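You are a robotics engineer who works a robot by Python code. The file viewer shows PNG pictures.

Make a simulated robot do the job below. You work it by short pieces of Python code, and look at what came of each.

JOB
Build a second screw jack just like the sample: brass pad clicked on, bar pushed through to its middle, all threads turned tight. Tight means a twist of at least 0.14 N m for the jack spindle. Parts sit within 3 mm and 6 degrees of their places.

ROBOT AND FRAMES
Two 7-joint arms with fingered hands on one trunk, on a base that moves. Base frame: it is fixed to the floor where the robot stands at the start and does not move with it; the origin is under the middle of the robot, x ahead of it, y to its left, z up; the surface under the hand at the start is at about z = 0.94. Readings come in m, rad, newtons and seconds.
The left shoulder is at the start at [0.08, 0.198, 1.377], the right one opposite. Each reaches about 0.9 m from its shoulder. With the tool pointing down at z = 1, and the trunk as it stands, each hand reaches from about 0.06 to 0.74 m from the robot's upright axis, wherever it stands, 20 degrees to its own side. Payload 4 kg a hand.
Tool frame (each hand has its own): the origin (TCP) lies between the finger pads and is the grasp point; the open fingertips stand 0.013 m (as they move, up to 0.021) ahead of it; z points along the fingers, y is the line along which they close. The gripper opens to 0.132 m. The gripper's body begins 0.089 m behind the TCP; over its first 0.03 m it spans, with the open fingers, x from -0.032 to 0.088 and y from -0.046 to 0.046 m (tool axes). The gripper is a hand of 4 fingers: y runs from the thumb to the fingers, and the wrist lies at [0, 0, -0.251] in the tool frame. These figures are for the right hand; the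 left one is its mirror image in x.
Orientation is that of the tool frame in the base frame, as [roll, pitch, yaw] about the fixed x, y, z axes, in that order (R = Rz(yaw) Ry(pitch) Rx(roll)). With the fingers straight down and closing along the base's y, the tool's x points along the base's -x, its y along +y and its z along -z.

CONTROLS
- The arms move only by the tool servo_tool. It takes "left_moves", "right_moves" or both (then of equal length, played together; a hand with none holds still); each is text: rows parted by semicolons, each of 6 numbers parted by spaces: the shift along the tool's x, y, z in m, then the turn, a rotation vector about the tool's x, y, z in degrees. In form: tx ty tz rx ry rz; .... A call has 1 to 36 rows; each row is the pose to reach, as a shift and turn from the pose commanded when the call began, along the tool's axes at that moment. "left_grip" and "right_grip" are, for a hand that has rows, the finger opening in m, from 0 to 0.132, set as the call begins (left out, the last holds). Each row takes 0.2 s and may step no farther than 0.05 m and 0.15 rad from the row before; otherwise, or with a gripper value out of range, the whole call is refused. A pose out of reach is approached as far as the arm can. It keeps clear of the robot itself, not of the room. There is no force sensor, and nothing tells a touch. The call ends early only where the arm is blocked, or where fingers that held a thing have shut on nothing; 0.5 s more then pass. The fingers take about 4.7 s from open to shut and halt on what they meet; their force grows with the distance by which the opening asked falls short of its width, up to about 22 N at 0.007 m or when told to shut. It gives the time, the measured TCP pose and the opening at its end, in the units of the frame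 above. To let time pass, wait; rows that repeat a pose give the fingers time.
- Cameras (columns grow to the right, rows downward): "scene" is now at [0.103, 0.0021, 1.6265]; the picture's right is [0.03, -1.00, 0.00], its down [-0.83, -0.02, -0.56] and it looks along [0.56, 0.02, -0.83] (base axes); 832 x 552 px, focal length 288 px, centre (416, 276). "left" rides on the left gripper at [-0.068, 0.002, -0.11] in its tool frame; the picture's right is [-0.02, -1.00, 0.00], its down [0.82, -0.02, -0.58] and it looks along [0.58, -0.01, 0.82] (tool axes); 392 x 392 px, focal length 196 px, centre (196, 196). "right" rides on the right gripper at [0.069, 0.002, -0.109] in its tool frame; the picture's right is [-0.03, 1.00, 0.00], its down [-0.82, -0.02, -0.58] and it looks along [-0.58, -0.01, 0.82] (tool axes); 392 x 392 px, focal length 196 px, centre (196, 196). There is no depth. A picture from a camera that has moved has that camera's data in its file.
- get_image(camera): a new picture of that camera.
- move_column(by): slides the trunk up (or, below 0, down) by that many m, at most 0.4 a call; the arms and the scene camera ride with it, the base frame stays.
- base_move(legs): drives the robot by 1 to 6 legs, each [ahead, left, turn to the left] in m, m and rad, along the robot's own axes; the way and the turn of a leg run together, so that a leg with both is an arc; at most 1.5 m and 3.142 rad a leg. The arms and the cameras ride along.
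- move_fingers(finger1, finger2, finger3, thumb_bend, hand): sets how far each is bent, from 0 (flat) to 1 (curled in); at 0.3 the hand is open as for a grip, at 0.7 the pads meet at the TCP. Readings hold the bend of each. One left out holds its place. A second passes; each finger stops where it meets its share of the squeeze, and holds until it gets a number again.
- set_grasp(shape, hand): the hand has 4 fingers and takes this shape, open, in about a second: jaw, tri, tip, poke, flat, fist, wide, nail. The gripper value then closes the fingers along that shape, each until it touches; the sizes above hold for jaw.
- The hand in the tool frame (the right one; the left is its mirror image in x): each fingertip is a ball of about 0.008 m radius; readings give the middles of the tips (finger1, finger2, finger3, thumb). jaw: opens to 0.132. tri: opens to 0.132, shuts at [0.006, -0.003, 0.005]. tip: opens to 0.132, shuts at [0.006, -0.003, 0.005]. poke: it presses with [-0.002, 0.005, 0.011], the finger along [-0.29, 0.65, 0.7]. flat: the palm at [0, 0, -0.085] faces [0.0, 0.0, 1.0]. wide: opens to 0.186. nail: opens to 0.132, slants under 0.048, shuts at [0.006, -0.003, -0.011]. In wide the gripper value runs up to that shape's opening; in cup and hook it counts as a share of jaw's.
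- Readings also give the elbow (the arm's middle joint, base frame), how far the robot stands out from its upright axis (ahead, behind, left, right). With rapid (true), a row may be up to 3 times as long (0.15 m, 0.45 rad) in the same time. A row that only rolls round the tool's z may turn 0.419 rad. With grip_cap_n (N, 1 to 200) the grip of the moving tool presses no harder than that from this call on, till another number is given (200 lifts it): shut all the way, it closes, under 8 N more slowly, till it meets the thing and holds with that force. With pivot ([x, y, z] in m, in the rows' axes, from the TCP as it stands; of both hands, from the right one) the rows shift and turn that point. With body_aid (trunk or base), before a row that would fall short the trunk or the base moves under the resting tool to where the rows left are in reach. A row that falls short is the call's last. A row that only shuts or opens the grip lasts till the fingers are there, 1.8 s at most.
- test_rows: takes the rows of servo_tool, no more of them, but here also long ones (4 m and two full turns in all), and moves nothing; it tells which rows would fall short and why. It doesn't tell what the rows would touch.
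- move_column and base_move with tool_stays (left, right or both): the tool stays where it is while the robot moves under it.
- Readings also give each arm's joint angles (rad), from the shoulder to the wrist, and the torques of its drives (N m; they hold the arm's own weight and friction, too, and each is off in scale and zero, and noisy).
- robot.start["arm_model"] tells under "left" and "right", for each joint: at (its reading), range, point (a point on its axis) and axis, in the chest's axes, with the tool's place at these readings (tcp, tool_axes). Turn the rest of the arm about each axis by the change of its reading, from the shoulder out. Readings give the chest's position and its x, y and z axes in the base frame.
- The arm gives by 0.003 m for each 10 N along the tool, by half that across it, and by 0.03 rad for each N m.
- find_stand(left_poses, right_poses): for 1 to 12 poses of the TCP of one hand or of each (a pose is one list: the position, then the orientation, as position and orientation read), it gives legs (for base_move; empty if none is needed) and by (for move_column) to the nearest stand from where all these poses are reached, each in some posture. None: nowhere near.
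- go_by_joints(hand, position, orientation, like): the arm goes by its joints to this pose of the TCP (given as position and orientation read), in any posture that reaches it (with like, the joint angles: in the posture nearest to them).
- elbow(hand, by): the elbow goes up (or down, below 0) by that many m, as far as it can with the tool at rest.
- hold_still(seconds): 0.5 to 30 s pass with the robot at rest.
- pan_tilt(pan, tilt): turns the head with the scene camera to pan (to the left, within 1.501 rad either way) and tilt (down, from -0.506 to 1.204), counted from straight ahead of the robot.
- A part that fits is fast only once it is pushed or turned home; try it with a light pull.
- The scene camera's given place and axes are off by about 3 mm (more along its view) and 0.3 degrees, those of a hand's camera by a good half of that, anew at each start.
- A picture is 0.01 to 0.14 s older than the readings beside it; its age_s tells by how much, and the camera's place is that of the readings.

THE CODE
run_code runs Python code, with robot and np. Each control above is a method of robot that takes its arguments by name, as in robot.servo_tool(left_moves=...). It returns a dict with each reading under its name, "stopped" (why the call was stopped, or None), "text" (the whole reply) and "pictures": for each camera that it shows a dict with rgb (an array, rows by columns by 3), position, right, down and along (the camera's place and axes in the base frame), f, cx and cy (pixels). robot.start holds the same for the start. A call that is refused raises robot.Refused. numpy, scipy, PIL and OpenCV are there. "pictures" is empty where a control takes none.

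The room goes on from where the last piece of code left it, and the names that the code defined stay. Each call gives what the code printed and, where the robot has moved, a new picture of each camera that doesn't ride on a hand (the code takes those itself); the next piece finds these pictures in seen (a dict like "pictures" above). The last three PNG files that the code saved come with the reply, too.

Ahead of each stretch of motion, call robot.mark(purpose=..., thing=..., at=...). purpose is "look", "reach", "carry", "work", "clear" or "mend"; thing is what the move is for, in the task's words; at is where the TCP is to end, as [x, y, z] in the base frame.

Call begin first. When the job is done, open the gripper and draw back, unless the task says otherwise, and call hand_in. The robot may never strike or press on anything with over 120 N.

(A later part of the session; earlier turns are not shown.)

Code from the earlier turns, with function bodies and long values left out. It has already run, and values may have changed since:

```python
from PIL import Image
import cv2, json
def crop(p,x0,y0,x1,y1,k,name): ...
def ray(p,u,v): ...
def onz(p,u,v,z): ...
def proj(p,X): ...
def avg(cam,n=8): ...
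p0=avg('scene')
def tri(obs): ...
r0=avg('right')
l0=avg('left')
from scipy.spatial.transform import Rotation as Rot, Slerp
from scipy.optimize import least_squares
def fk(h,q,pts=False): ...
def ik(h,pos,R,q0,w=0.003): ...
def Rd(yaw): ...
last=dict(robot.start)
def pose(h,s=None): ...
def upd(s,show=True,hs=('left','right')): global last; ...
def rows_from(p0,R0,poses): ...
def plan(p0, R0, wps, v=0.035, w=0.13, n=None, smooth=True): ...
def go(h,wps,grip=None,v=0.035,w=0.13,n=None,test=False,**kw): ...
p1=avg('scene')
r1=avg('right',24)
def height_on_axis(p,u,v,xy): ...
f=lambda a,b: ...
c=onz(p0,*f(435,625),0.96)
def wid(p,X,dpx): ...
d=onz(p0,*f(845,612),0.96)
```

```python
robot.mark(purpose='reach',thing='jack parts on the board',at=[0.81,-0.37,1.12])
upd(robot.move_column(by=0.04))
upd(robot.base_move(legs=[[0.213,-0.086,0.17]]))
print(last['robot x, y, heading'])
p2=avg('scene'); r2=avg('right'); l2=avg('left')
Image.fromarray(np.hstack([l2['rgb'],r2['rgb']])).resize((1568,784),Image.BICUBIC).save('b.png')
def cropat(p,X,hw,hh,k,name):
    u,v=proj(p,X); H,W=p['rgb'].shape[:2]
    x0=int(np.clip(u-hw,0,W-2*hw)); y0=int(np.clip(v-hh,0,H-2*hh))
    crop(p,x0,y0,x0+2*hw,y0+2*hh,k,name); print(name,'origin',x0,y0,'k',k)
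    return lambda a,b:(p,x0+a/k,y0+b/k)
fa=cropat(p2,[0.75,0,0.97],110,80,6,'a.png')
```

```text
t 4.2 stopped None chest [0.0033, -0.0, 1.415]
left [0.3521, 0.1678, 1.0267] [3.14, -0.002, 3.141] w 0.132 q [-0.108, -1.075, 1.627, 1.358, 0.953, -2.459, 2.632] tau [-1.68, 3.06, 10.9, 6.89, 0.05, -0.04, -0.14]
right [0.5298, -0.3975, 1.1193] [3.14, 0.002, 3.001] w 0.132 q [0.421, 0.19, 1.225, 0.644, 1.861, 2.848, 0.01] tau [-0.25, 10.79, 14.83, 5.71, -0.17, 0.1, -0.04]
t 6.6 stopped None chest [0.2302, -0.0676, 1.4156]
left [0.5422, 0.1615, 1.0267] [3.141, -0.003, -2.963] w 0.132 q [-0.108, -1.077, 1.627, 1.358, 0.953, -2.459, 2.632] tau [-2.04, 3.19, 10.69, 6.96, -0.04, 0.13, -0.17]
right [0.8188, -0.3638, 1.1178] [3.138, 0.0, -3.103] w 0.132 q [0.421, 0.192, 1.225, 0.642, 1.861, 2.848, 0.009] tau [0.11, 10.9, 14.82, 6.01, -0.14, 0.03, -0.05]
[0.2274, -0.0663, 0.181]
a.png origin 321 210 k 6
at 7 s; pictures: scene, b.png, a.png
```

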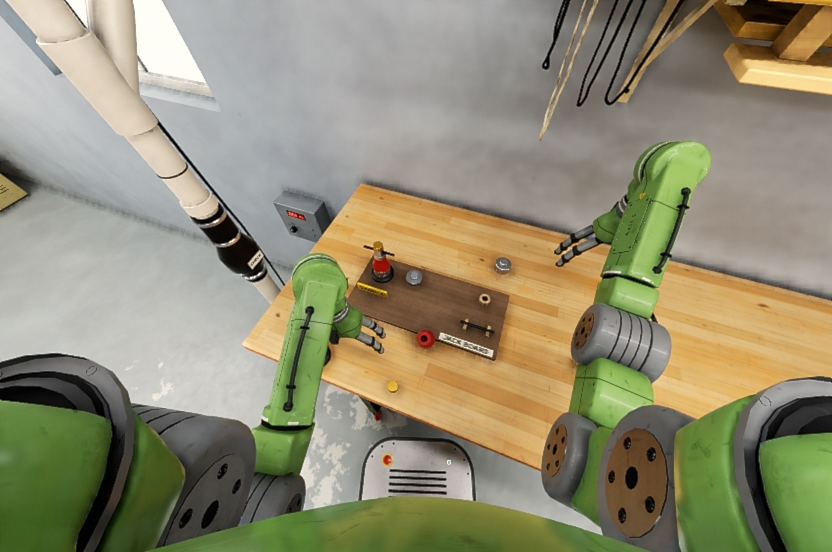

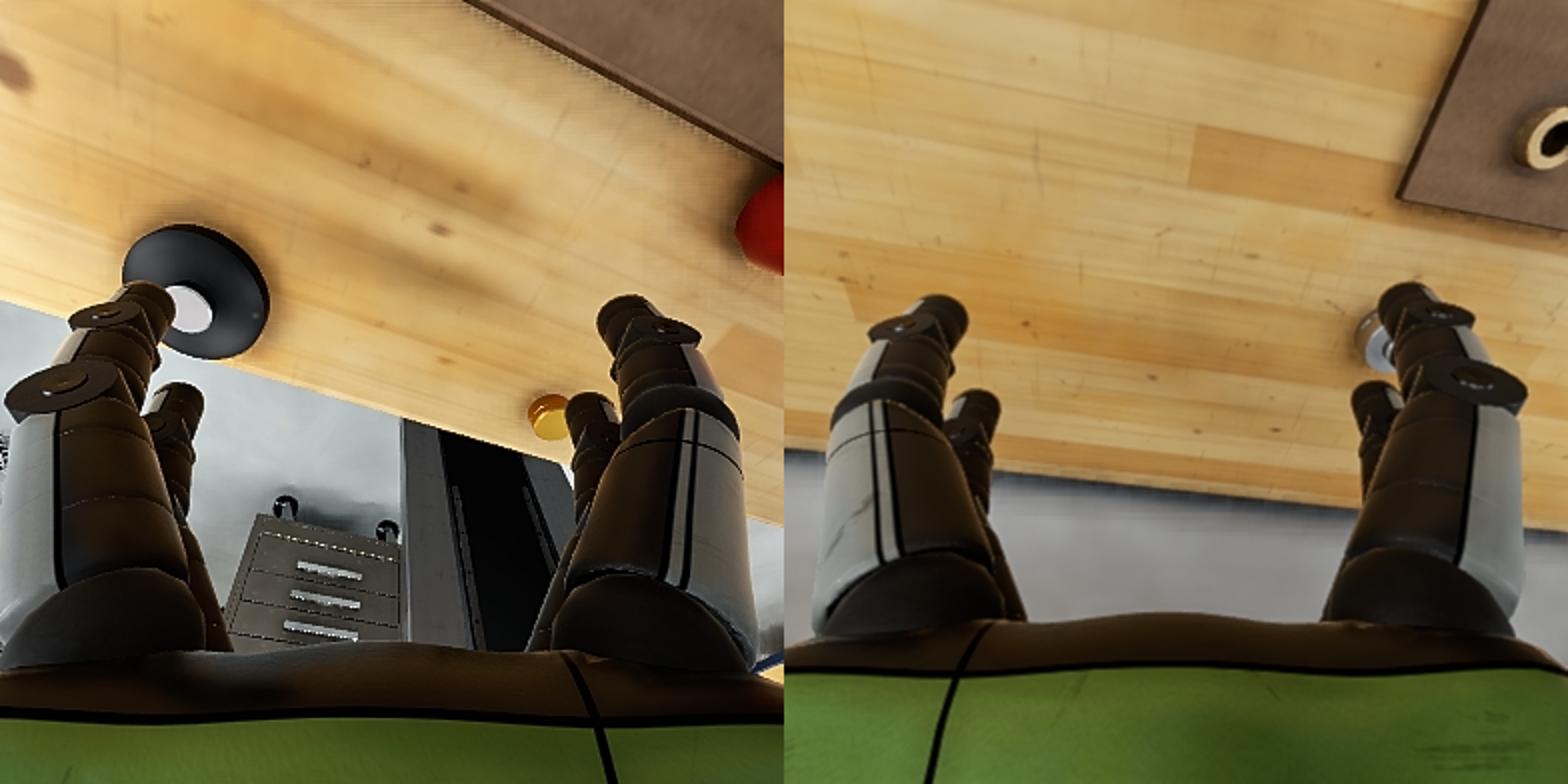

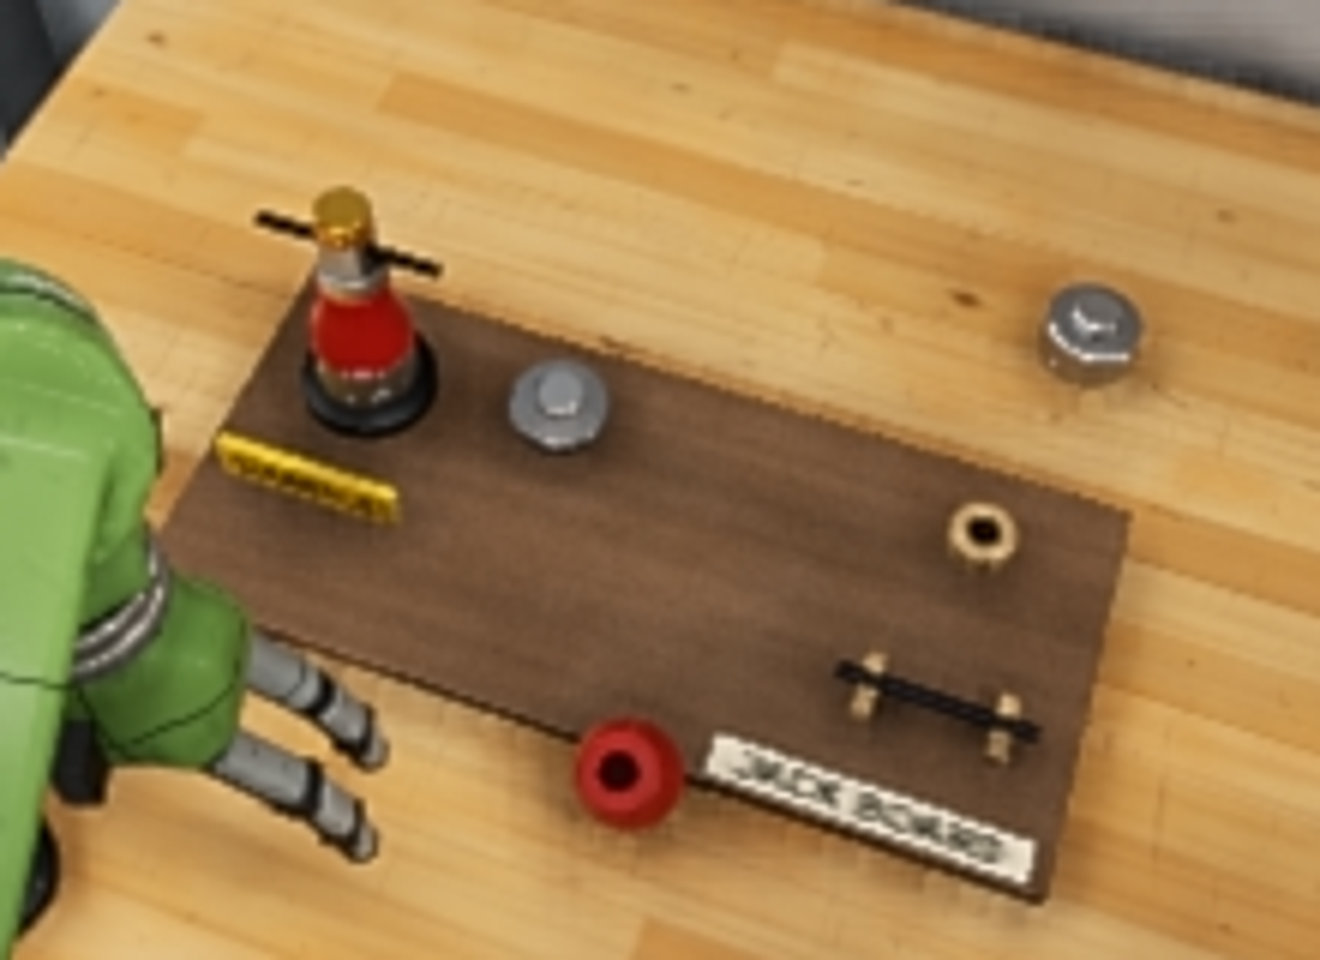

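```python
l2=avg('left',24)
crop(l2,50,100,150,190,11,'a.png')
crop(p2,355,235,430,295,16,'b.png')
crop(p2,485,248,521,284,24,'c.png')
A=lambda a,b:(p0,335+a/6,165+b/6)
for n,o in dict(padtop=[A(216,113),fa(343,206)],barL=[A(136,146),fa(257,217)],barR=[A(310,167),fa(441,271)],hole=[A(542,553),fa(618,768)],ring=[A(814,353),fa(984,531)],bL=[A(711,470),fa(836,668)],bR=[A(893,495),fa(1039,734)],cTR=[A(935,330),fa(1131,514)],cBR=[A(917,626),fa(1043,902)]).items():
    X,e=tri(o); print(n,X.round(4),e)
```

```text
padtop [0.7916 0.1536 1.0839] [0.0, 0.0]
barL [0.7963 0.1978 1.0596] [0.0006, 0.0006]
barR [0.7852 0.1095 1.0575] [0.0001, 0.0001]
hole [ 0.5989 -0.009   0.9912] [0.0001, 0.0001]
ring [ 0.7598 -0.1518  0.9622] [0.0002, 0.0002]
bL [ 0.6751 -0.0931  0.9644] [0.0005, 0.0005]
bR [ 0.6632 -0.1831  0.9624] [0.0006, 0.0006]
cTR [ 0.7909 -0.2215  0.9503] [0.0004, 0.0004]
cBR [ 0.5966 -0.1922  0.9437] [0.0, 0.0]
at 7 s; pictures: a.png, b.png, c.png
```

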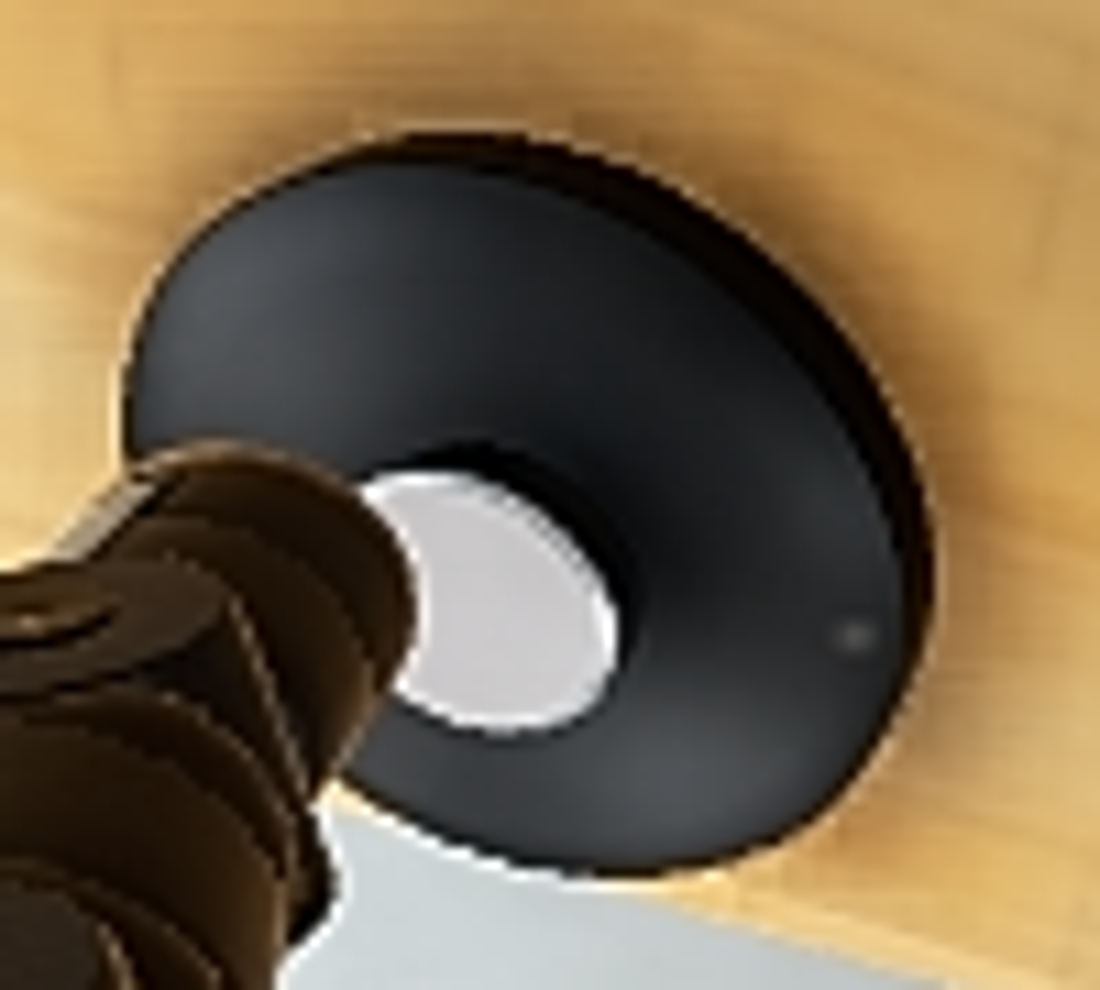

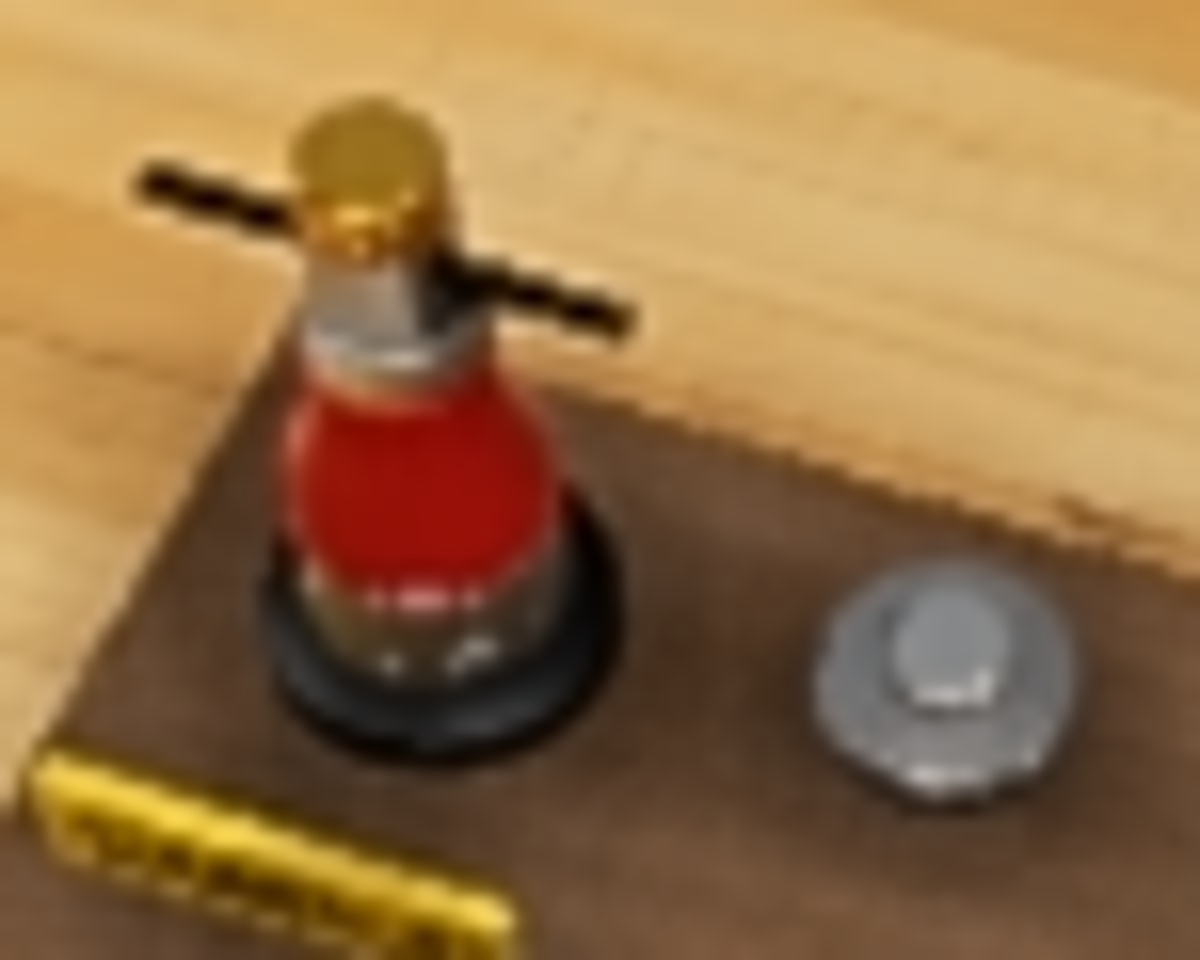

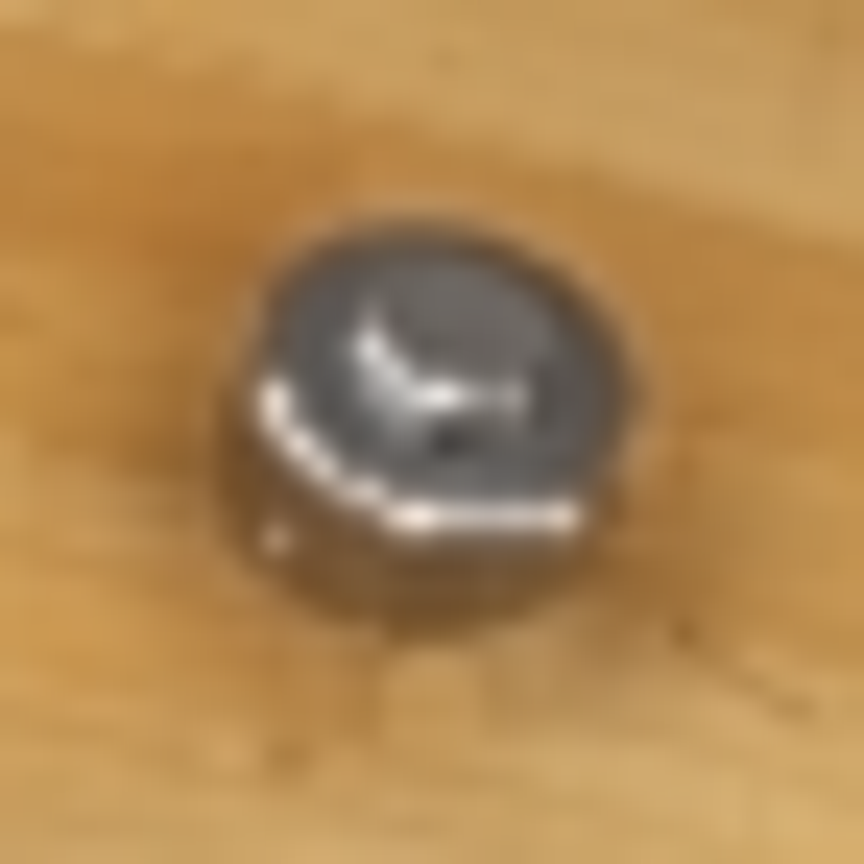

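```python
from scipy.ndimage import map_coordinates, gaussian_filter
def projN(p,X):
    d=np.asarray(X)-np.array(p['position']); z=d@np.array(p['along'])
    return np.stack([p['cx']+p['f']*(d@np.array(p['right']))/z, p['cy']+p['f']*(d@np.array(p['down']))/z],-1)
def samp(p,X):
    uv=projN(p,X)-0.5
    return np.stack([map_coordinates(p['rgb'][...,c].astype(float),[uv[...,1],uv[...,0]],order=1) for c in range(3)],-1)
def ortho(p,x0,x1,y0,y1,z,res=0.001):
    xs=np.arange(x1,x0,-res);ys=np.arange(y1,y0,-res)
    G=np.stack(list(np.meshgrid(xs,ys,indexing='ij'))+[np.full((len(xs),len(ys)),z)],-1)
    return samp(p,G)
def hp(a,s=2): 
    a=a[...,2]; return gaussian_filter(a,s)-gaussian_filter(a,10)
def ncc(a,b): a=a-a.mean();b=b-b.mean();return (a*b).sum()/np.sqrt((a*a).sum()*(b*b).sum())
zs=np.arange(0.930,0.952,0.001)
for nm,pa,pb,box in [('r1r2',r1,r2,(0.72,0.92,-0.52,-0.28)),('p0p2',p0,p2,(0.92,1.08,-0.15,0.3)),('l2p2',l2,p2,(0.49,0.6,0.07,0.14)),('r2p0',r2,p0,(0.74,0.95,-0.55,-0.26))]:
    c=[ncc(hp(ortho(pa,*box,z)),hp(ortho(pb,*box,z))) for z in zs]; print(nm,zs[np.argmax(c)].round(4),np.max(c).round(2))
def circ(c,r,n=(0,0,1),N=72):
    n=np.array(n,float);n/=np.linalg.norm(n); a=np.cross(n,[0,1,0] if abs(n[1])<0.9 else [1,0,0]);a/=np.linalg.norm(a);b=np.cross(n,a)
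    t=np.linspace(0,2*np.pi,N+1); return np.array(c)+r*(np.outer(np.cos(t),a)+np.outer(np.sin(t),b))
def view(p,X,hw,k,curves=(),hh=None,gam=1.0):
    hh=hh or hw
    u,v=proj(p,X); H,W=p['rgb'].shape[:2]
    x0=int(np.clip(u-hw,0,W-2*hw)); y0=int(np.clip(v-hh,0,H-2*hh))
    src=(255*(p['rgb'][y0:y0+2*hh,x0:x0+2*hw]/255.)**gam).astype(np.uint8)
    im=np.array(Image.fromarray(src).resize((2*hw*k,2*hh*k),Image.BICUBIC))
    cols=[(0,255,0),(0,255,255),(255,0,255),(255,255,0),(60,120,255)]
    for i,C in enumerate(curves):
        for q in (projN(p,C)-[x0,y0])*k: cv2.circle(im,(int(q[0]),int(q[1])),1,cols[i%5],-1)
    print('origin',x0,y0,'k',k)
    return im,(lambda a,b:(p,x0+a/k,y0+b/k))
def save(name,*ims):
    h=max(i.shape[0] for i in ims)
    Image.fromarray(np.hstack([np.pad(i,((0,h-i.shape[0]),(0,0),(0,0))) for i in ims])).save(name)
def lathe(c,prof,n=(0,0,1)):
    n=np.array(n,float);n/=np.linalg.norm(n)
    return [circ(np.array(c)+n*z,r,n) for r,z in prof]
F=lambda a,b:(l2,50+a/11,100+b/11)
bot=[(450,130),(600,153),(750,245),(860,375),(925,510)]
top=[(440,166),(600,205),(750,305),(860,445),(905,600),(850,775),(750,855),(630,880),(480,850),(350,785),(130,400),(200,250)]
stud=[(365,485),(440,470),(530,497),(600,580),(618,650),(570,720),(490,733),(400,690)]
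ZT=0.941
def res(x):
    cx,cy,r,h,rs,hs=x
    return [np.linalg.norm(onz(*F(*a),ZT)[:2]-[cx,cy])-r for a in bot]+[np.linalg.norm(onz(*F(*a),ZT+h)[:2]-[cx,cy])-r for a in top]+[np.linalg.norm(onz(*F(*a),ZT+hs)[:2]-[cx,cy])-rs for a in stud]
so=least_squares(res,[0.52,0.25,0.034,0.01,0.011,0.02]); print(so.x.round(4),np.abs(so.fun).max())
```

```text
r1r2 0.939 0.94
p0p2 0.938 0.43
l2p2 0.945 0.06
r2p0 0.937 0.39
[0.5126 0.2552 0.0336 0.0094 0.0121 0.0207] 0.0007314466627030142
at 7 s; pictures: none, as the robot has not moved
```

```python
ZT=0.9395
def Rhp(h,p):
    p=np.radians(p); M=np.array([[-np.sin(p),0,np.cos(p)],[0,1,0],[-np.cos(p),0,-np.sin(p)]])
    return Rot.from_euler('z',h,degrees=True).as_matrix()@M
sp=onz(p2,485+445/24,248+378/24,ZT+0.025); print(sp)
SP=np.array([sp[0],sp[1],ZT]); prof_sp=[(0.025,0),(0.025,0.025),(0.012,0.035)]
save('a.png',*[view(q,SP+[0,0,.015],hw,k,[c[::3] for c in lathe(SP,prof_sp)])[0] for q,hw,k in [(p0,14,18),(p2,14,18),(r2,28,9)]])
go('left',[([0.49,0.24,1.03],Rhp(-20,50)),([0.462,0.306,0.99],Rhp(-45,12))],test=True)
go('right',[([SP[0]-0.02,SP[1],1.02],Rd(10))],test=True)
pr,Rr=pose('right')
print(robot.test_rows(right_moves=rows_from(pr,Rr,[([SP[0],SP[1],0.96],Rd(10)),([SP[0],SP[1],1.04],Rd(10)),([0.72,0.0,1.06],Rd(25)),([0.6,0.17,1.04],Rd(40)),([0.512,0.256,1.0],Rd(45)),([0.512,0.256,0.97],Rd(45))]))['text'])
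```

```text
[ 0.89093533 -0.19677829  0.9645    ]
origin 466 184 k 18
origin 488 251 k 18
origin 274 140 k 9
left hand would fall short: row 6, 7, 8, 9, 10, 11, 12, 13, 14 (row 6: the arm would meet the robot's body; short by 0.013 m and 0.122 rad; the last pose is in reach with the trunk moved by -0.35 m; with body_aid the robot looks for a place from which the rows are in reach)
left fingertips at the last pose, as now bent (base frame): [[0.517, 0.353, 1.007], [0.511, 0.358, 0.972], [0.407, 0.254, 0.972], [0.412, 0.248, 1.007]]
every row is in reach
right fingertips at the last pose, as now bent (base frame): [[0.838, -0.127, 1.017], [0.874, -0.121, 1.017], [0.899, -0.266, 1.017], [0.864, -0.273, 1.017]]
right hand would fall short: row 4, 5, 6 (row 4: the arm would meet the other arm; short by 0.052 m and 0.07 rad; no clear posture reaches the last pose from here; it does with the base 0.071 m ahead and -0.071 to the left and the trunk moved by -0.15; with body_aid the robot looks for a place from which the rows are in reach)
right fingertips at the last pose, as now bent (base frame): [[0.445, 0.296, 0.964], [0.471, 0.321, 0.964], [0.575, 0.217, 0.965], [0.55, 0.191, 0.965]]
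at 7 s; pictures: scene, a.png
```

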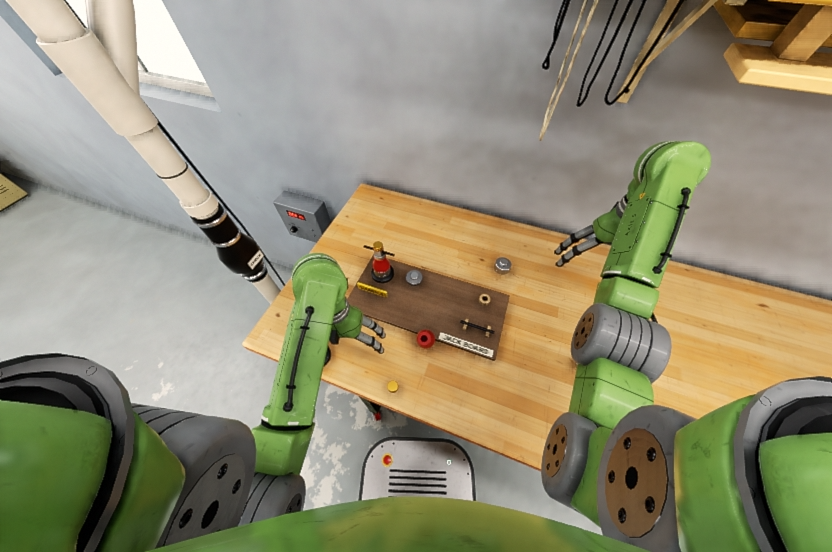

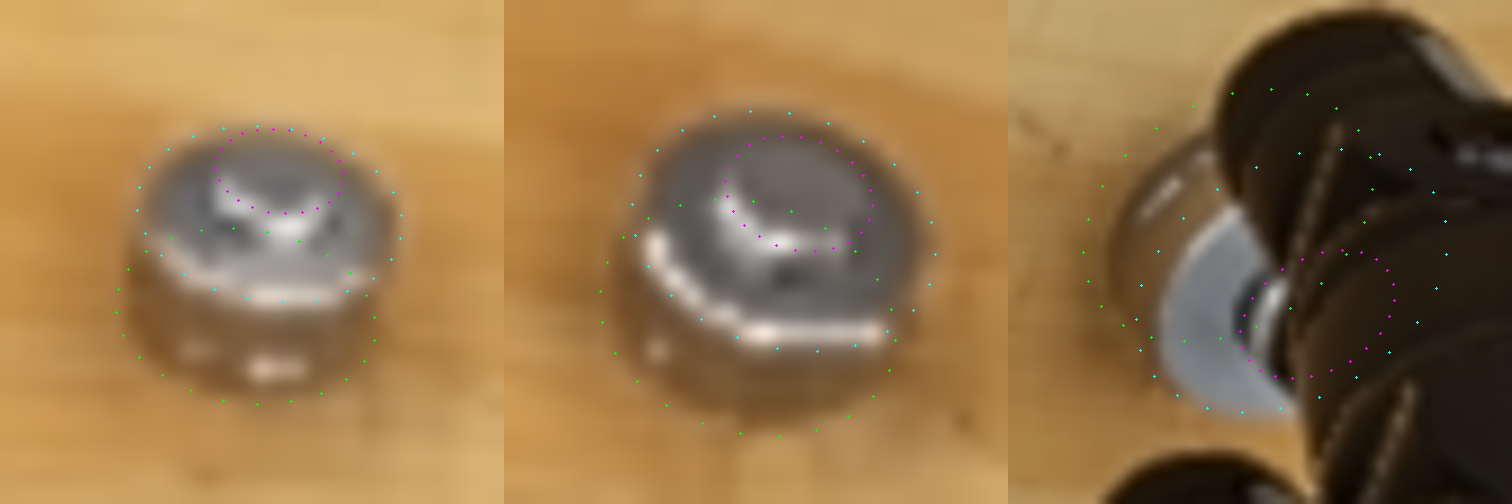

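```python
def tst(h,wps):
    p,R=pose(h); r=robot.test_rows(**{h+'_moves':rows_from(p,R,wps)}); return r['text'].split('\n')[0]
for B in [(0.512,0.256),(0.595,0.19),(0.60,0.28),(0.70,0.04)]:
    for hd in [-45,-70,-95]:
        R=Rhp(hd,15); hold=np.array([B[0],B[1],0.98]); so_=hold-0.07*R[:,2]
        print(B,hd,tst('left',[([0.58,0.27,1.04],Rhp(hd*0.4,70)),(so_+[0,0,0.02],Rhp(hd*0.9,35)),(so_,R),(hold,R)])[:260])
```

```text
(0.512, 0.256) -45 every row is in reach
(0.512, 0.256) -70 left hand would fall short: row 2, 3, 4 (row 2: joint 3, 6 at its end (1 is at the shoulder); short by 0.012 m and 0.105 rad; the last pose is in reach with the trunk moved by -0.45 m; with body_aid the robot looks for a place from which the rows are in reach)
(0.512, 0.256) -95 left hand would fall short: row 2, 3, 4 (row 2: joint 3, 6 at its end (1 is at the shoulder); short by 0.025 m and 0.279 rad; the last pose is in reach with the trunk moved by -0.6 m; with body_aid the robot looks for a place from which the rows are in reach)
(0.595, 0.19) -45 every row is in reach
(0.595, 0.19) -70 every row is in reach
(0.595, 0.19) -95 left hand would fall short: row 3, 4 (row 3: joint 4, 6 at its end (1 is at the shoulder); short by 0.015 m and 0.332 rad; the last pose is in reach with the trunk moved by -0.55 m; with body_aid the robot looks for a place from which the rows are in reach)
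(0.6, 0.28) -45 every row is in reach
(0.6, 0.28) -70 left hand would fall short: row 3 (row 3: joint 4, 6 at its end (1 is at the shoulder); short by 0.004 m and 0.087 rad; another posture of the arm reaches the last pose; with body_aid the robot looks for a place from which the rows are in reach)
(0.6, 0.28) -95 left hand would fall short: row 2, 3, 4 (row 2: joint 4, 6 at its end (1 is at the shoulder); short by 0.004 m and 0.052 rad; another posture of the arm reaches the last pose; with body_aid the robot looks for a place from which the rows are in reach)
(0.7, 0.04) -45 every row is in reach
(0.7, 0.04) -70 every row is in reach
(0.7, 0.04) -95 every row is in reach
at 7 s; pictures: scene
```

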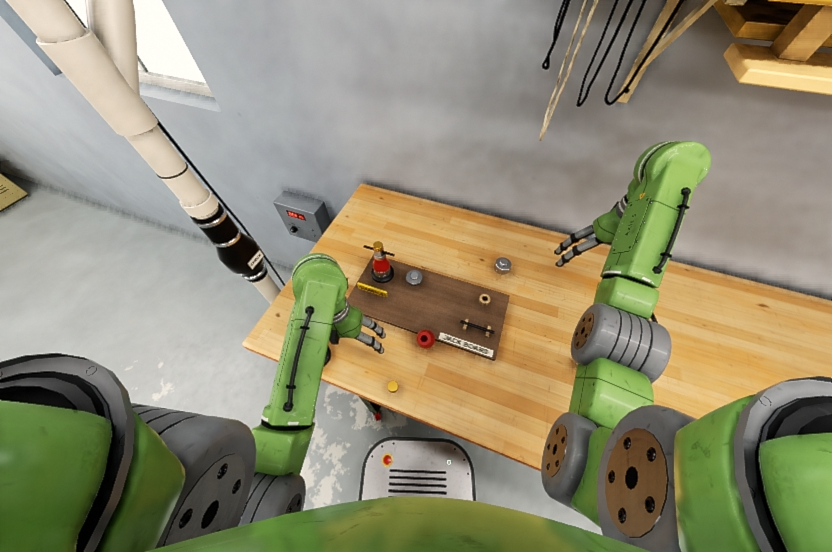

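```python
def tst2(lw,rw):
    pl,Rl=pose('left');pr,Rr=pose('right')
    return [x for x in robot.test_rows(left_moves=rows_from(pl,Rl,lw),right_moves=rows_from(pr,Rr,rw))['text'].split('\n') if 'fingertips at' not in x]
for B in [(0.512,0.256),(0.595,0.19)]:
    hd=-45;R=Rhp(hd,12); hold=np.array([B[0],B[1],0.98]); so_=hold-0.07*R[:,2]
    rw=[([SP[0],SP[1],1.05],Rd(10)),([SP[0],SP[1],0.96],Rd(10)),([SP[0],SP[1],1.04],Rd(10)),([0.72,0.0,1.06],Rd(25)),([B[0],B[1],1.02],Rd(45)),([B[0],B[1],0.97],Rd(45)),([B[0],B[1],1.10],Rd(45)),([B[0],B[1],1.05],Rd(45))]+[([B[0],B[1],1.05],Rd(a)) for a in (120,200,120,45,-30,-100)]
    lw=[([0.58,0.27,1.04],Rhp(hd*0.4,70)),(so_+[0,0,0.02],Rhp(hd*0.9,35))]+[(so_,R)]*5+[(hold,R)]*7
    print(B,tst2(lw,rw))
```

```text
(0.512, 0.256) ['left hand would fall short: row 4, 5, 6, 7 (row 4: joint 4, 6 at its end (1 is at the shoulder); short by 0.003 m and 0.017 rad; another posture of the arm reaches the last pose; with body_aid the robot looks for a place from which the rows are in reach)', 'right hand would fall short: row 10, 11, 14 (row 10: joint 6, 7 at its end (1 is at the shoulder); short by 0.002 m and 1.292 rad; the last pose is in reach with the trunk moved by -0.1 m; with body_aid the robot looks for a place from which the rows are in reach)']
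(0.595, 0.19) ['right hand would fall short: row 10, 11, 14 (row 10: joint 6, 7 at its end (1 is at the shoulder); short by 0.002 m and 1.1 rad; no clear posture reaches the last pose from here; it does with the base 0.0 m ahead and 0.1 to the left; it does with the tool turned by [0.052, 0.262, 0.0] rad about the base axes; with body_aid the robot looks for a place from which the rows are in reach)']
at 7 s; pictures: scene
```

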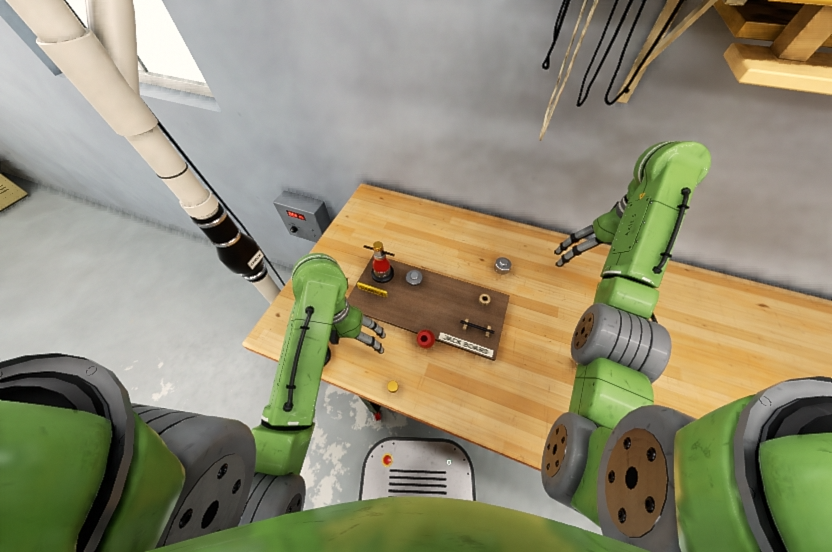

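```python
so=least_squares(res,[0.52,0.25,0.034,0.01,0.011,0.02]); print(so.x.round(4))
FT=np.array([so.x[0],so.x[1],ZT]); prof_ft=[(so.x[2],0),(so.x[2],so.x[3]),(so.x[4],so.x[5])]
robot.mark(purpose='reach',thing='black jack foot',at=[FT[0],FT[1],0.955])
s=go('left',[([FT[0]+0.005,FT[1]-0.01,1.01],Rd(-5)),([FT[0],FT[1],0.985],Rd(-8))],grip=0.09,n=7)
print(last['left_fingertips'],last['left_bend'])
l3=avg('left',12)
save('a.png',view(l3,FT,196,3,[c[::2] for c in lathe(FT,prof_ft)])[0])
```

```text
[0.5119 0.2558 0.0339 0.0095 0.0122 0.0209]
t 8.5 stopped None chest [0.2267, -0.0664, 1.4124]
left [0.5206, 0.2163, 1.0171] [3.139, 0.003, -3.137] w 0.0878 q [0.106, -1.042, 1.511, 1.463, 0.984, -2.501, 2.278] tau [-1.74, 3.09, 10.44, 6.57, -0.03, 0.13, -0.23]
[[-0.0179, 0.0531, 0.0056], [0.0182, 0.0533, 0.0048], [0.0167, -0.0527, 0.0047], [-0.0175, -0.0527, 0.0049]] [0.43, 0.43, 0.43, 0.44]
origin 0 0 k 3
at 9 s; pictures: scene, a.png
```

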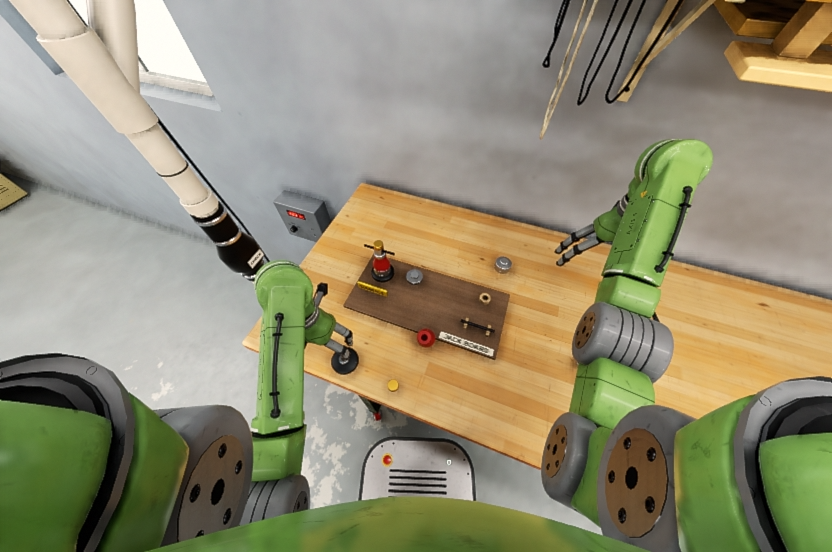

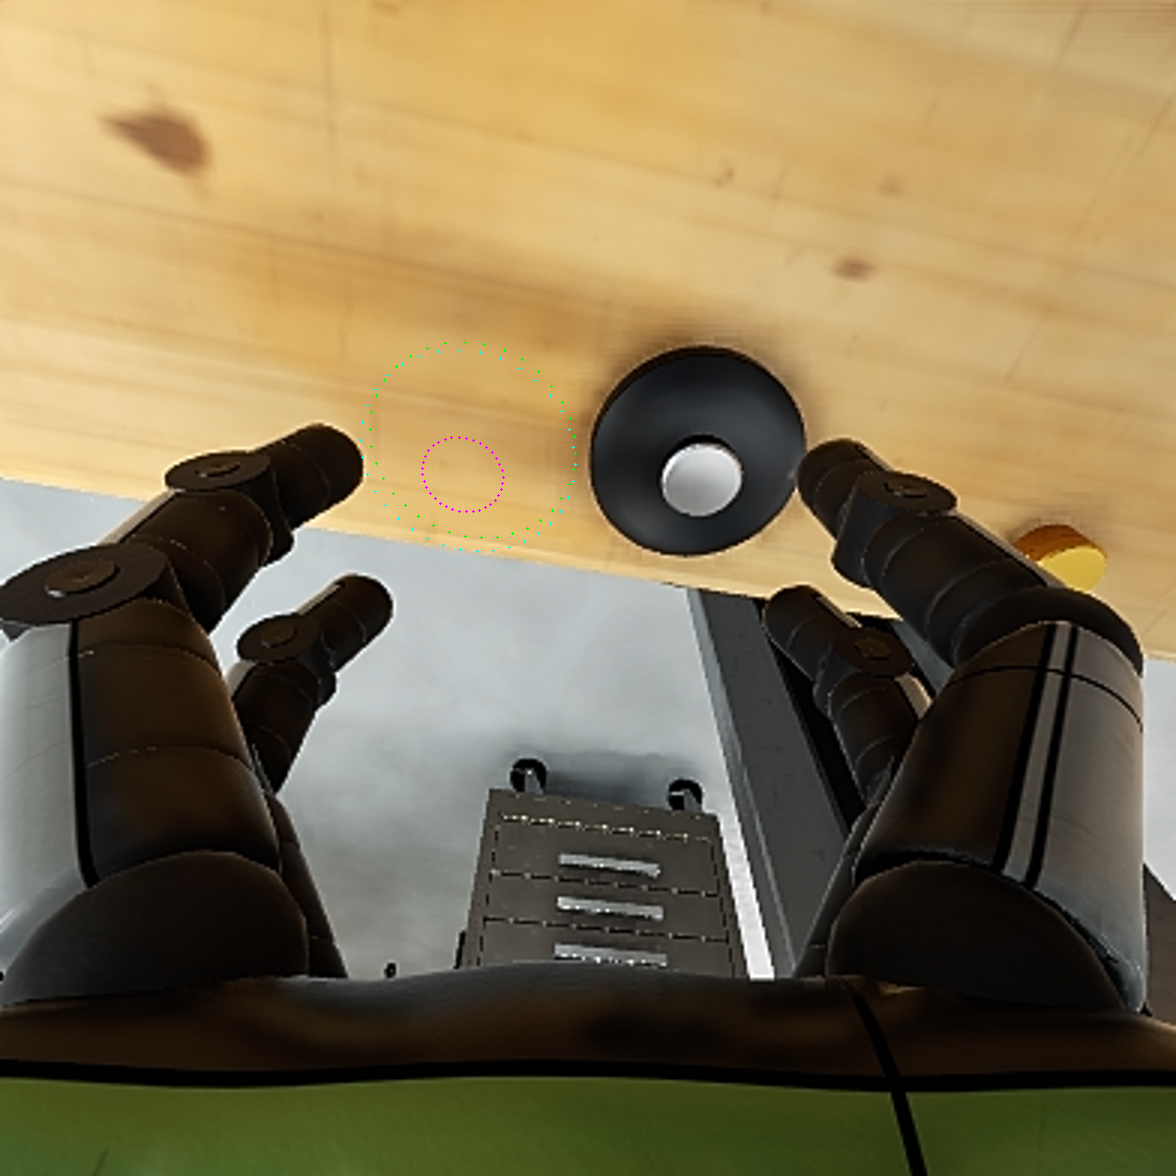

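```python
print(s['text'])
print({k:v for k,v in l3.items() if k!='rgb'})
p3=avg('scene'); l3b=avg('left',12)
print({k:v for k,v in l3b.items() if k!='rgb'})
print(onz(l3,698/3,452/3,ZT+0.009), onz(p3,345,360,ZT+0.009))
save('a.png',view(p2,FT,60,6,[c[::3] for c in lathe(FT,prof_ft)])[0],view(p3,FT,60,6,[c[::3] for c in lathe(FT,prof_ft)])[0])
save('b.png',*[ortho(q,0.44,0.68,0.0,0.36,ZT,0.0005).astype(np.uint8) for q in (l2,l3b)])
```

```text
t: 8.5
left_position: [0.5206, 0.2163, 1.0171]
left_orientation: [3.139, 0.003, -3.137]
left_width: 0.0878
left_shape: jaw
left_bend: [0.43, 0.43, 0.43, 0.44]
left_fingertips: [[-0.0179, 0.0531, 0.0056], [0.0182, 0.0533, 0.0048], [0.0167, -0.0527, 0.0047], [-0.0175, -0.0527, 0.0049]]
left_joint angles: [0.106, -1.042, 1.511, 1.463, 0.984, -2.501, 2.278]
left_joint torques: [-1.74, 3.09, 10.44, 6.57, -0.03, 0.13, -0.23]
left_elbow: [0.2312, 0.1296, 1.1924]
left hand out of reach, approached as far as the arm can: row 4 (row 4: the arm would meet the robot's body; short by 0.01 m and 0.035 rad)
right_position: [0.8174, -0.3634, 1.1203]
right_orientation: [3.138, 0.001, -3.103]
right_width: 0.132
right_shape: jaw
right_bend: [0.3, 0.3, 0.3, 0.3]
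right_fingertips: [[0.0178, 0.0739, 0.0047], [-0.0177, 0.0747, 0.0052], [-0.0179, -0.0745, 0.0053], [0.0181, -0.0742, 0.0054]]
right_joint angles: [0.421, 0.192, 1.25, 0.616, 1.873, 2.834, 0.023]
right_joint torques: [-0.58, 11.33, 14.41, 5.7, -0.07, -0.07, 0.0]
right_elbow: [0.5353, -0.2946, 1.2615]
left joints allow a turn about the tool's z of: [5.585, 0.0]
trunk travel left (down, up): [-0.825, 0.015]
robot x, y, heading: [0.2272, -0.0662, 0.181]
stands out: [0.58, 0.275, 0.302, 0.484]
chest position: [0.2267, -0.0664, 1.4124]
chest axes: [[0.984, 0.178, -0.0016], [-0.178, 0.984, 0.0005], [0.0016, -0.0002, 1.0]]
head pan, tilt: [0.03, 0.972]
{'position': array([0.5882, 0.2196, 1.1258]), 'right': array([ 0.033 , -0.9995, -0.0041]), 'down': array([-0.8169, -0.0294,  0.5759]), 'along': array([-0.5758, -0.0156, -0.8175]), 'f': 195.9, 'cx': 196.0, 'cy': 196.0, 'age_s': 0.045, 'sd': np.float64(3.6888629011621283)}
{'position': array([0.5882, 0.2196, 1.1258]), 'right': array([ 0.033 , -0.9995, -0.0041]), 'down': array([-0.8169, -0.0294,  0.5759]), 'along': array([-0.5758, -0.0156, -0.8175]), 'f': 195.9, 'cx': 196.0, 'cy': 196.0, 'age_s': 0.045, 'sd': np.float64(5.901299875819044)}
[0.51728571 0.1831029  0.9485    ] [0.51530891 0.17552204 0.9485    ]
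origin 255 297 k 6
origin 255 295 k 6
at 9 s; pictures: a.png, b.png
```

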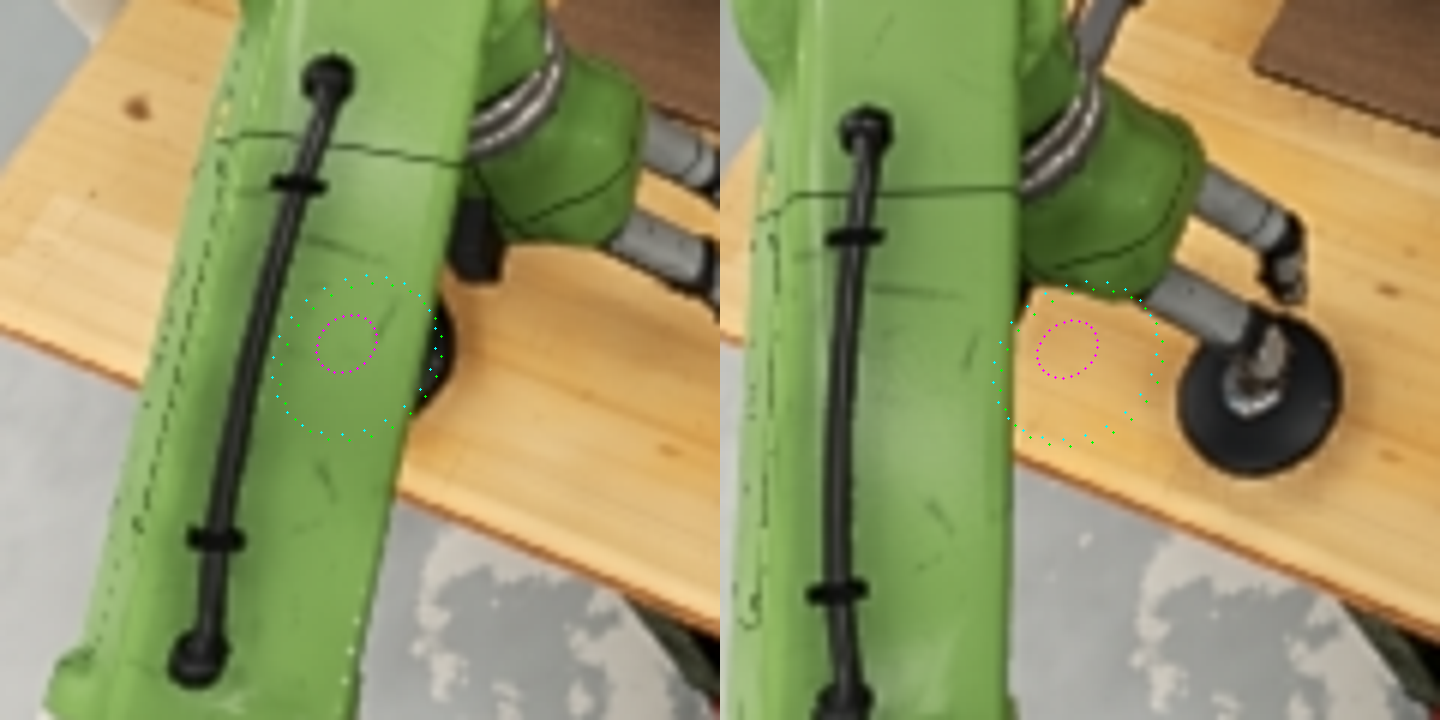

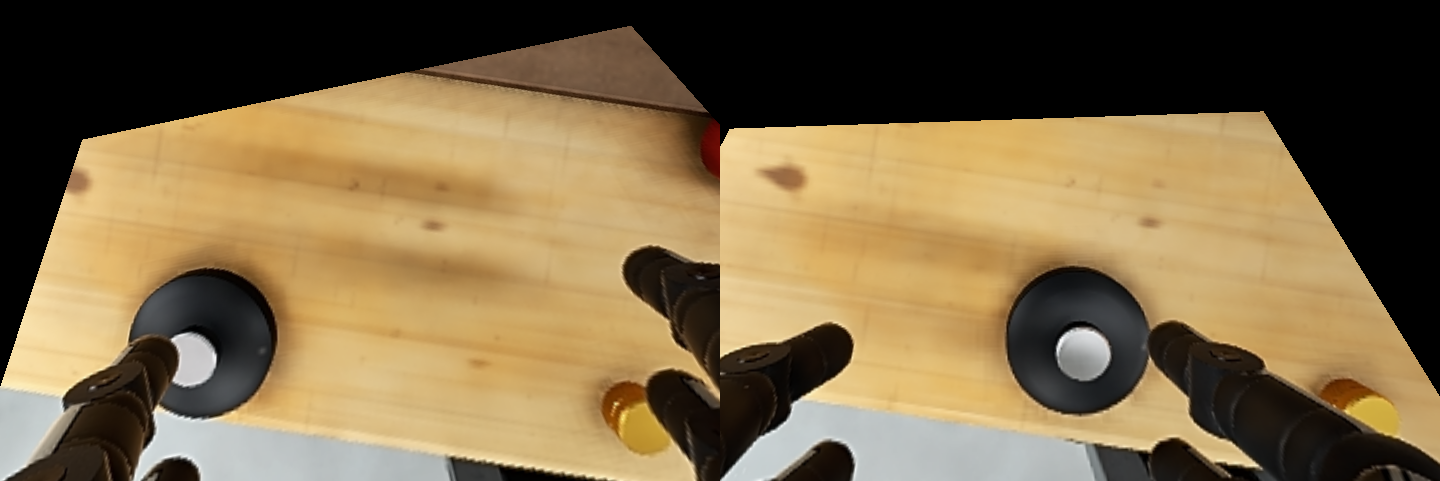

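```python
def tips(h,s=None):
    s=s or last; p,R=pose(h,s); return p+np.array(s[h+'_fingertips'])@R.T
def tipc(q,h,s=None): return [circ(t,0.008,t-q['position'],24) for t in tips(h,s)]
pl,Rl=pose('left');pr,Rr=pose('right')
r3=avg('right',12)
save('a.png',view(l3b,pl,120,6,tipc(l3b,'left'),hh=55,gam=0.7)[0])
save('b.png',view(r3,pr,150,5,tipc(r3,'right'),hh=55,gam=0.7)[0])
print(Rl.T@(l3b['position']-pl),Rr.T@(r3['position']-pr))
```

```text
origin 78 129 k 6
origin 46 130 k 5
[-0.06794024  0.00327079 -0.10848855] [ 0.06908218  0.00196153 -0.10876279]
at 9 s; pictures: a.png, b.png
```

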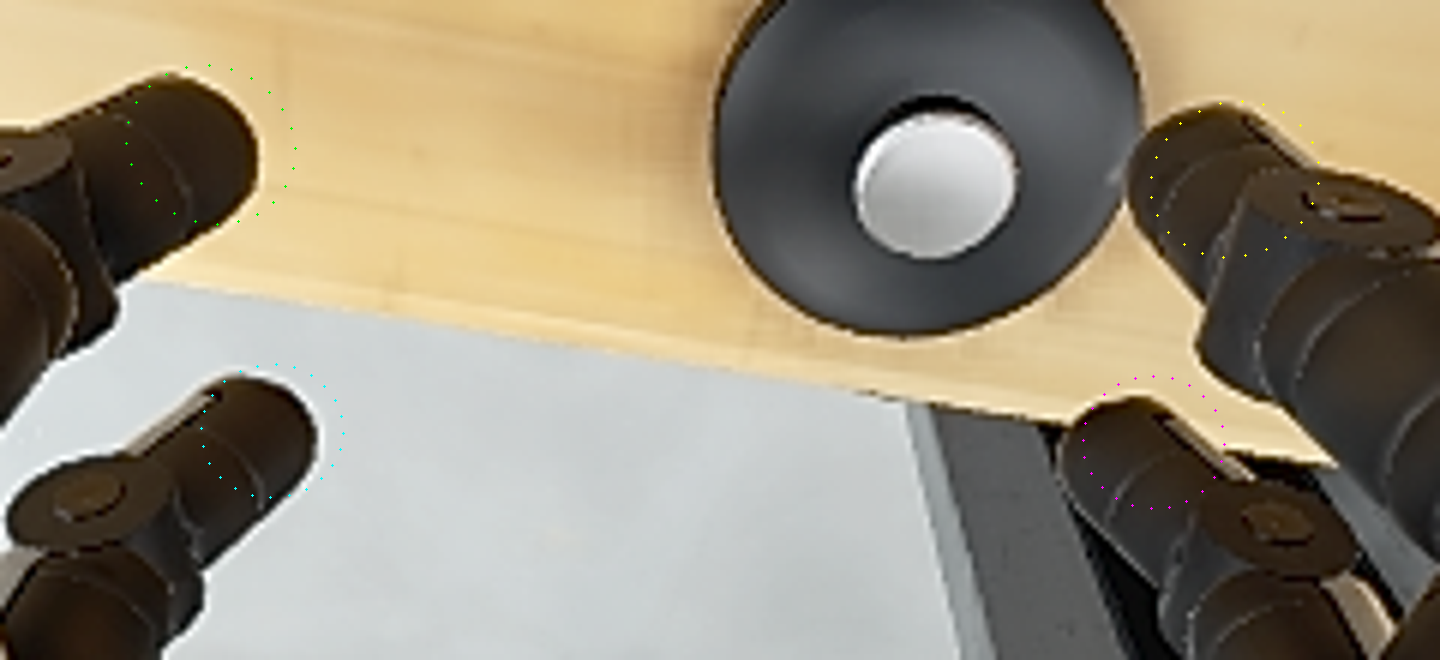

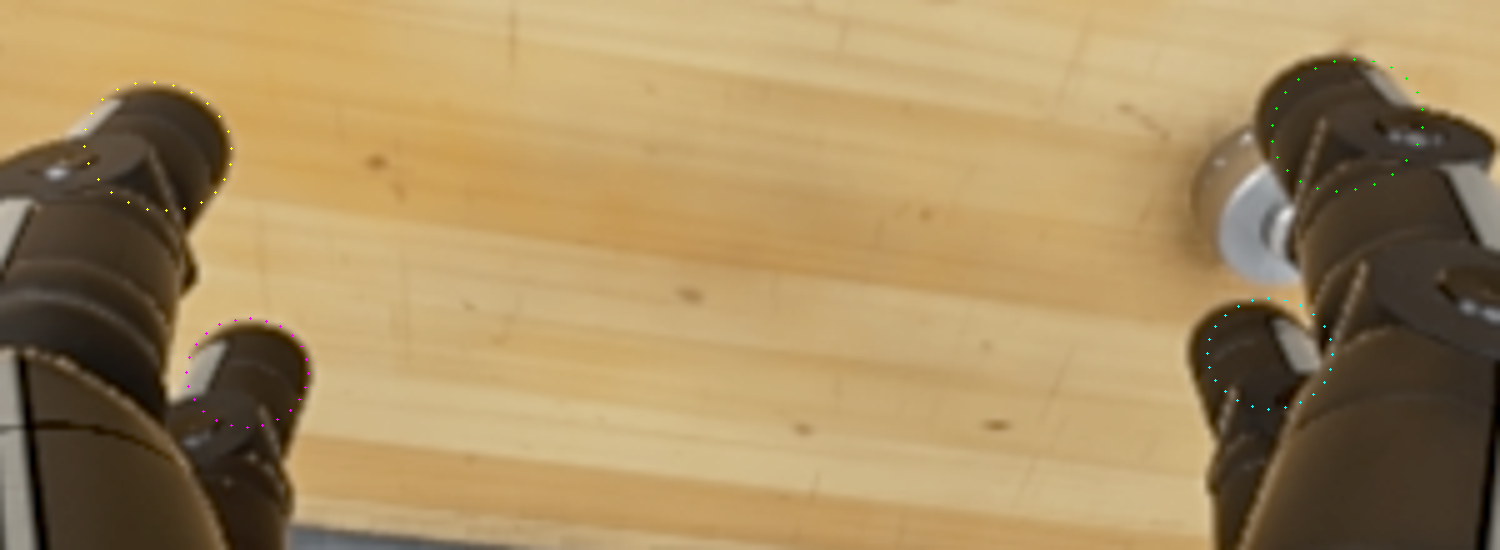

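```python
def upd(s,show=True,hs=('left','right')):
    global last
    last={**last,**{k:v for k,v in s.items() if k!='pictures'}}
    for ln in s['text'].split('\n'):
        if ln.split(':')[0] not in robot.start and 'joints allow' not in ln: print('!!',ln)
    if show:
        print('t',last['t'],'stopped',s['stopped'],'chest',last['chest position'])
        for h in hs:
            print(h,last[h+'_position'],last[h+'_orientation'],'w',last[h+'_width'],'q',last[h+'_joint angles'],'tau',last[h+'_joint torques'])
    LOG.append(dict(last))
    return s
LOG=[]
def go(h,wps,grip=None,v=0.035,w=0.13,n=None,test=False,check=True,**kw):
    p,R=pose(h); txt=rows_from(p,R,plan(p,R,wps,v,w,n))
    a={h+'_moves':txt}
    if test or check:
        r=robot.test_rows(**a)
        if test: print(r['text']); return r
        if 'fall short' in r['text']: raise RuntimeError(r['text'])
    if grip is not None: a[h+'_grip']=grip
    return upd(robot.servo_tool(**a,**kw),hs=(h,))
def shot(cam,n=12):
    q=avg(cam,n); q['state']=dict(last); q['cam']=cam; return q
FT=np.array([0.517,0.179,ZT])
print(tst('left',[([FT[0],FT[1],0.98],Rd(-8)),([FT[0],FT[1],0.953],Rd(-8)),([0.59,0.18,0.96],Rd(-15))]))
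robot.mark(purpose='reach',thing='black jack foot',at=[FT[0],FT[1],0.954])
s=go('left',[([FT[0],FT[1],0.98],Rd(-8))],v=0.02)
l4=shot('left')
save('a.png',view(l4,FT,196,3,[c[::2] for c in lathe(FT,prof_ft)]+tipc(l4,'left'))[0])
pl,Rl=pose('left');print(Rl.T@(l4['position']-pl))
```

```text
every row is in reach
t 9.7 stopped None chest [0.2268, -0.0664, 1.4124]
left [0.5181, 0.18, 0.9793] [3.139, -0.007, 3.003] w 0.0881 q [-0.031, -1.012, 1.365, 1.508, 0.89, -2.375, 2.176] tau [-1.72, 2.26, 9.94, 7.16, -0.07, 0.01, -0.17]
origin 0 0 k 3
[-0.0672579   0.00199396 -0.10846865]
at 10 s; pictures: scene, a.png
```

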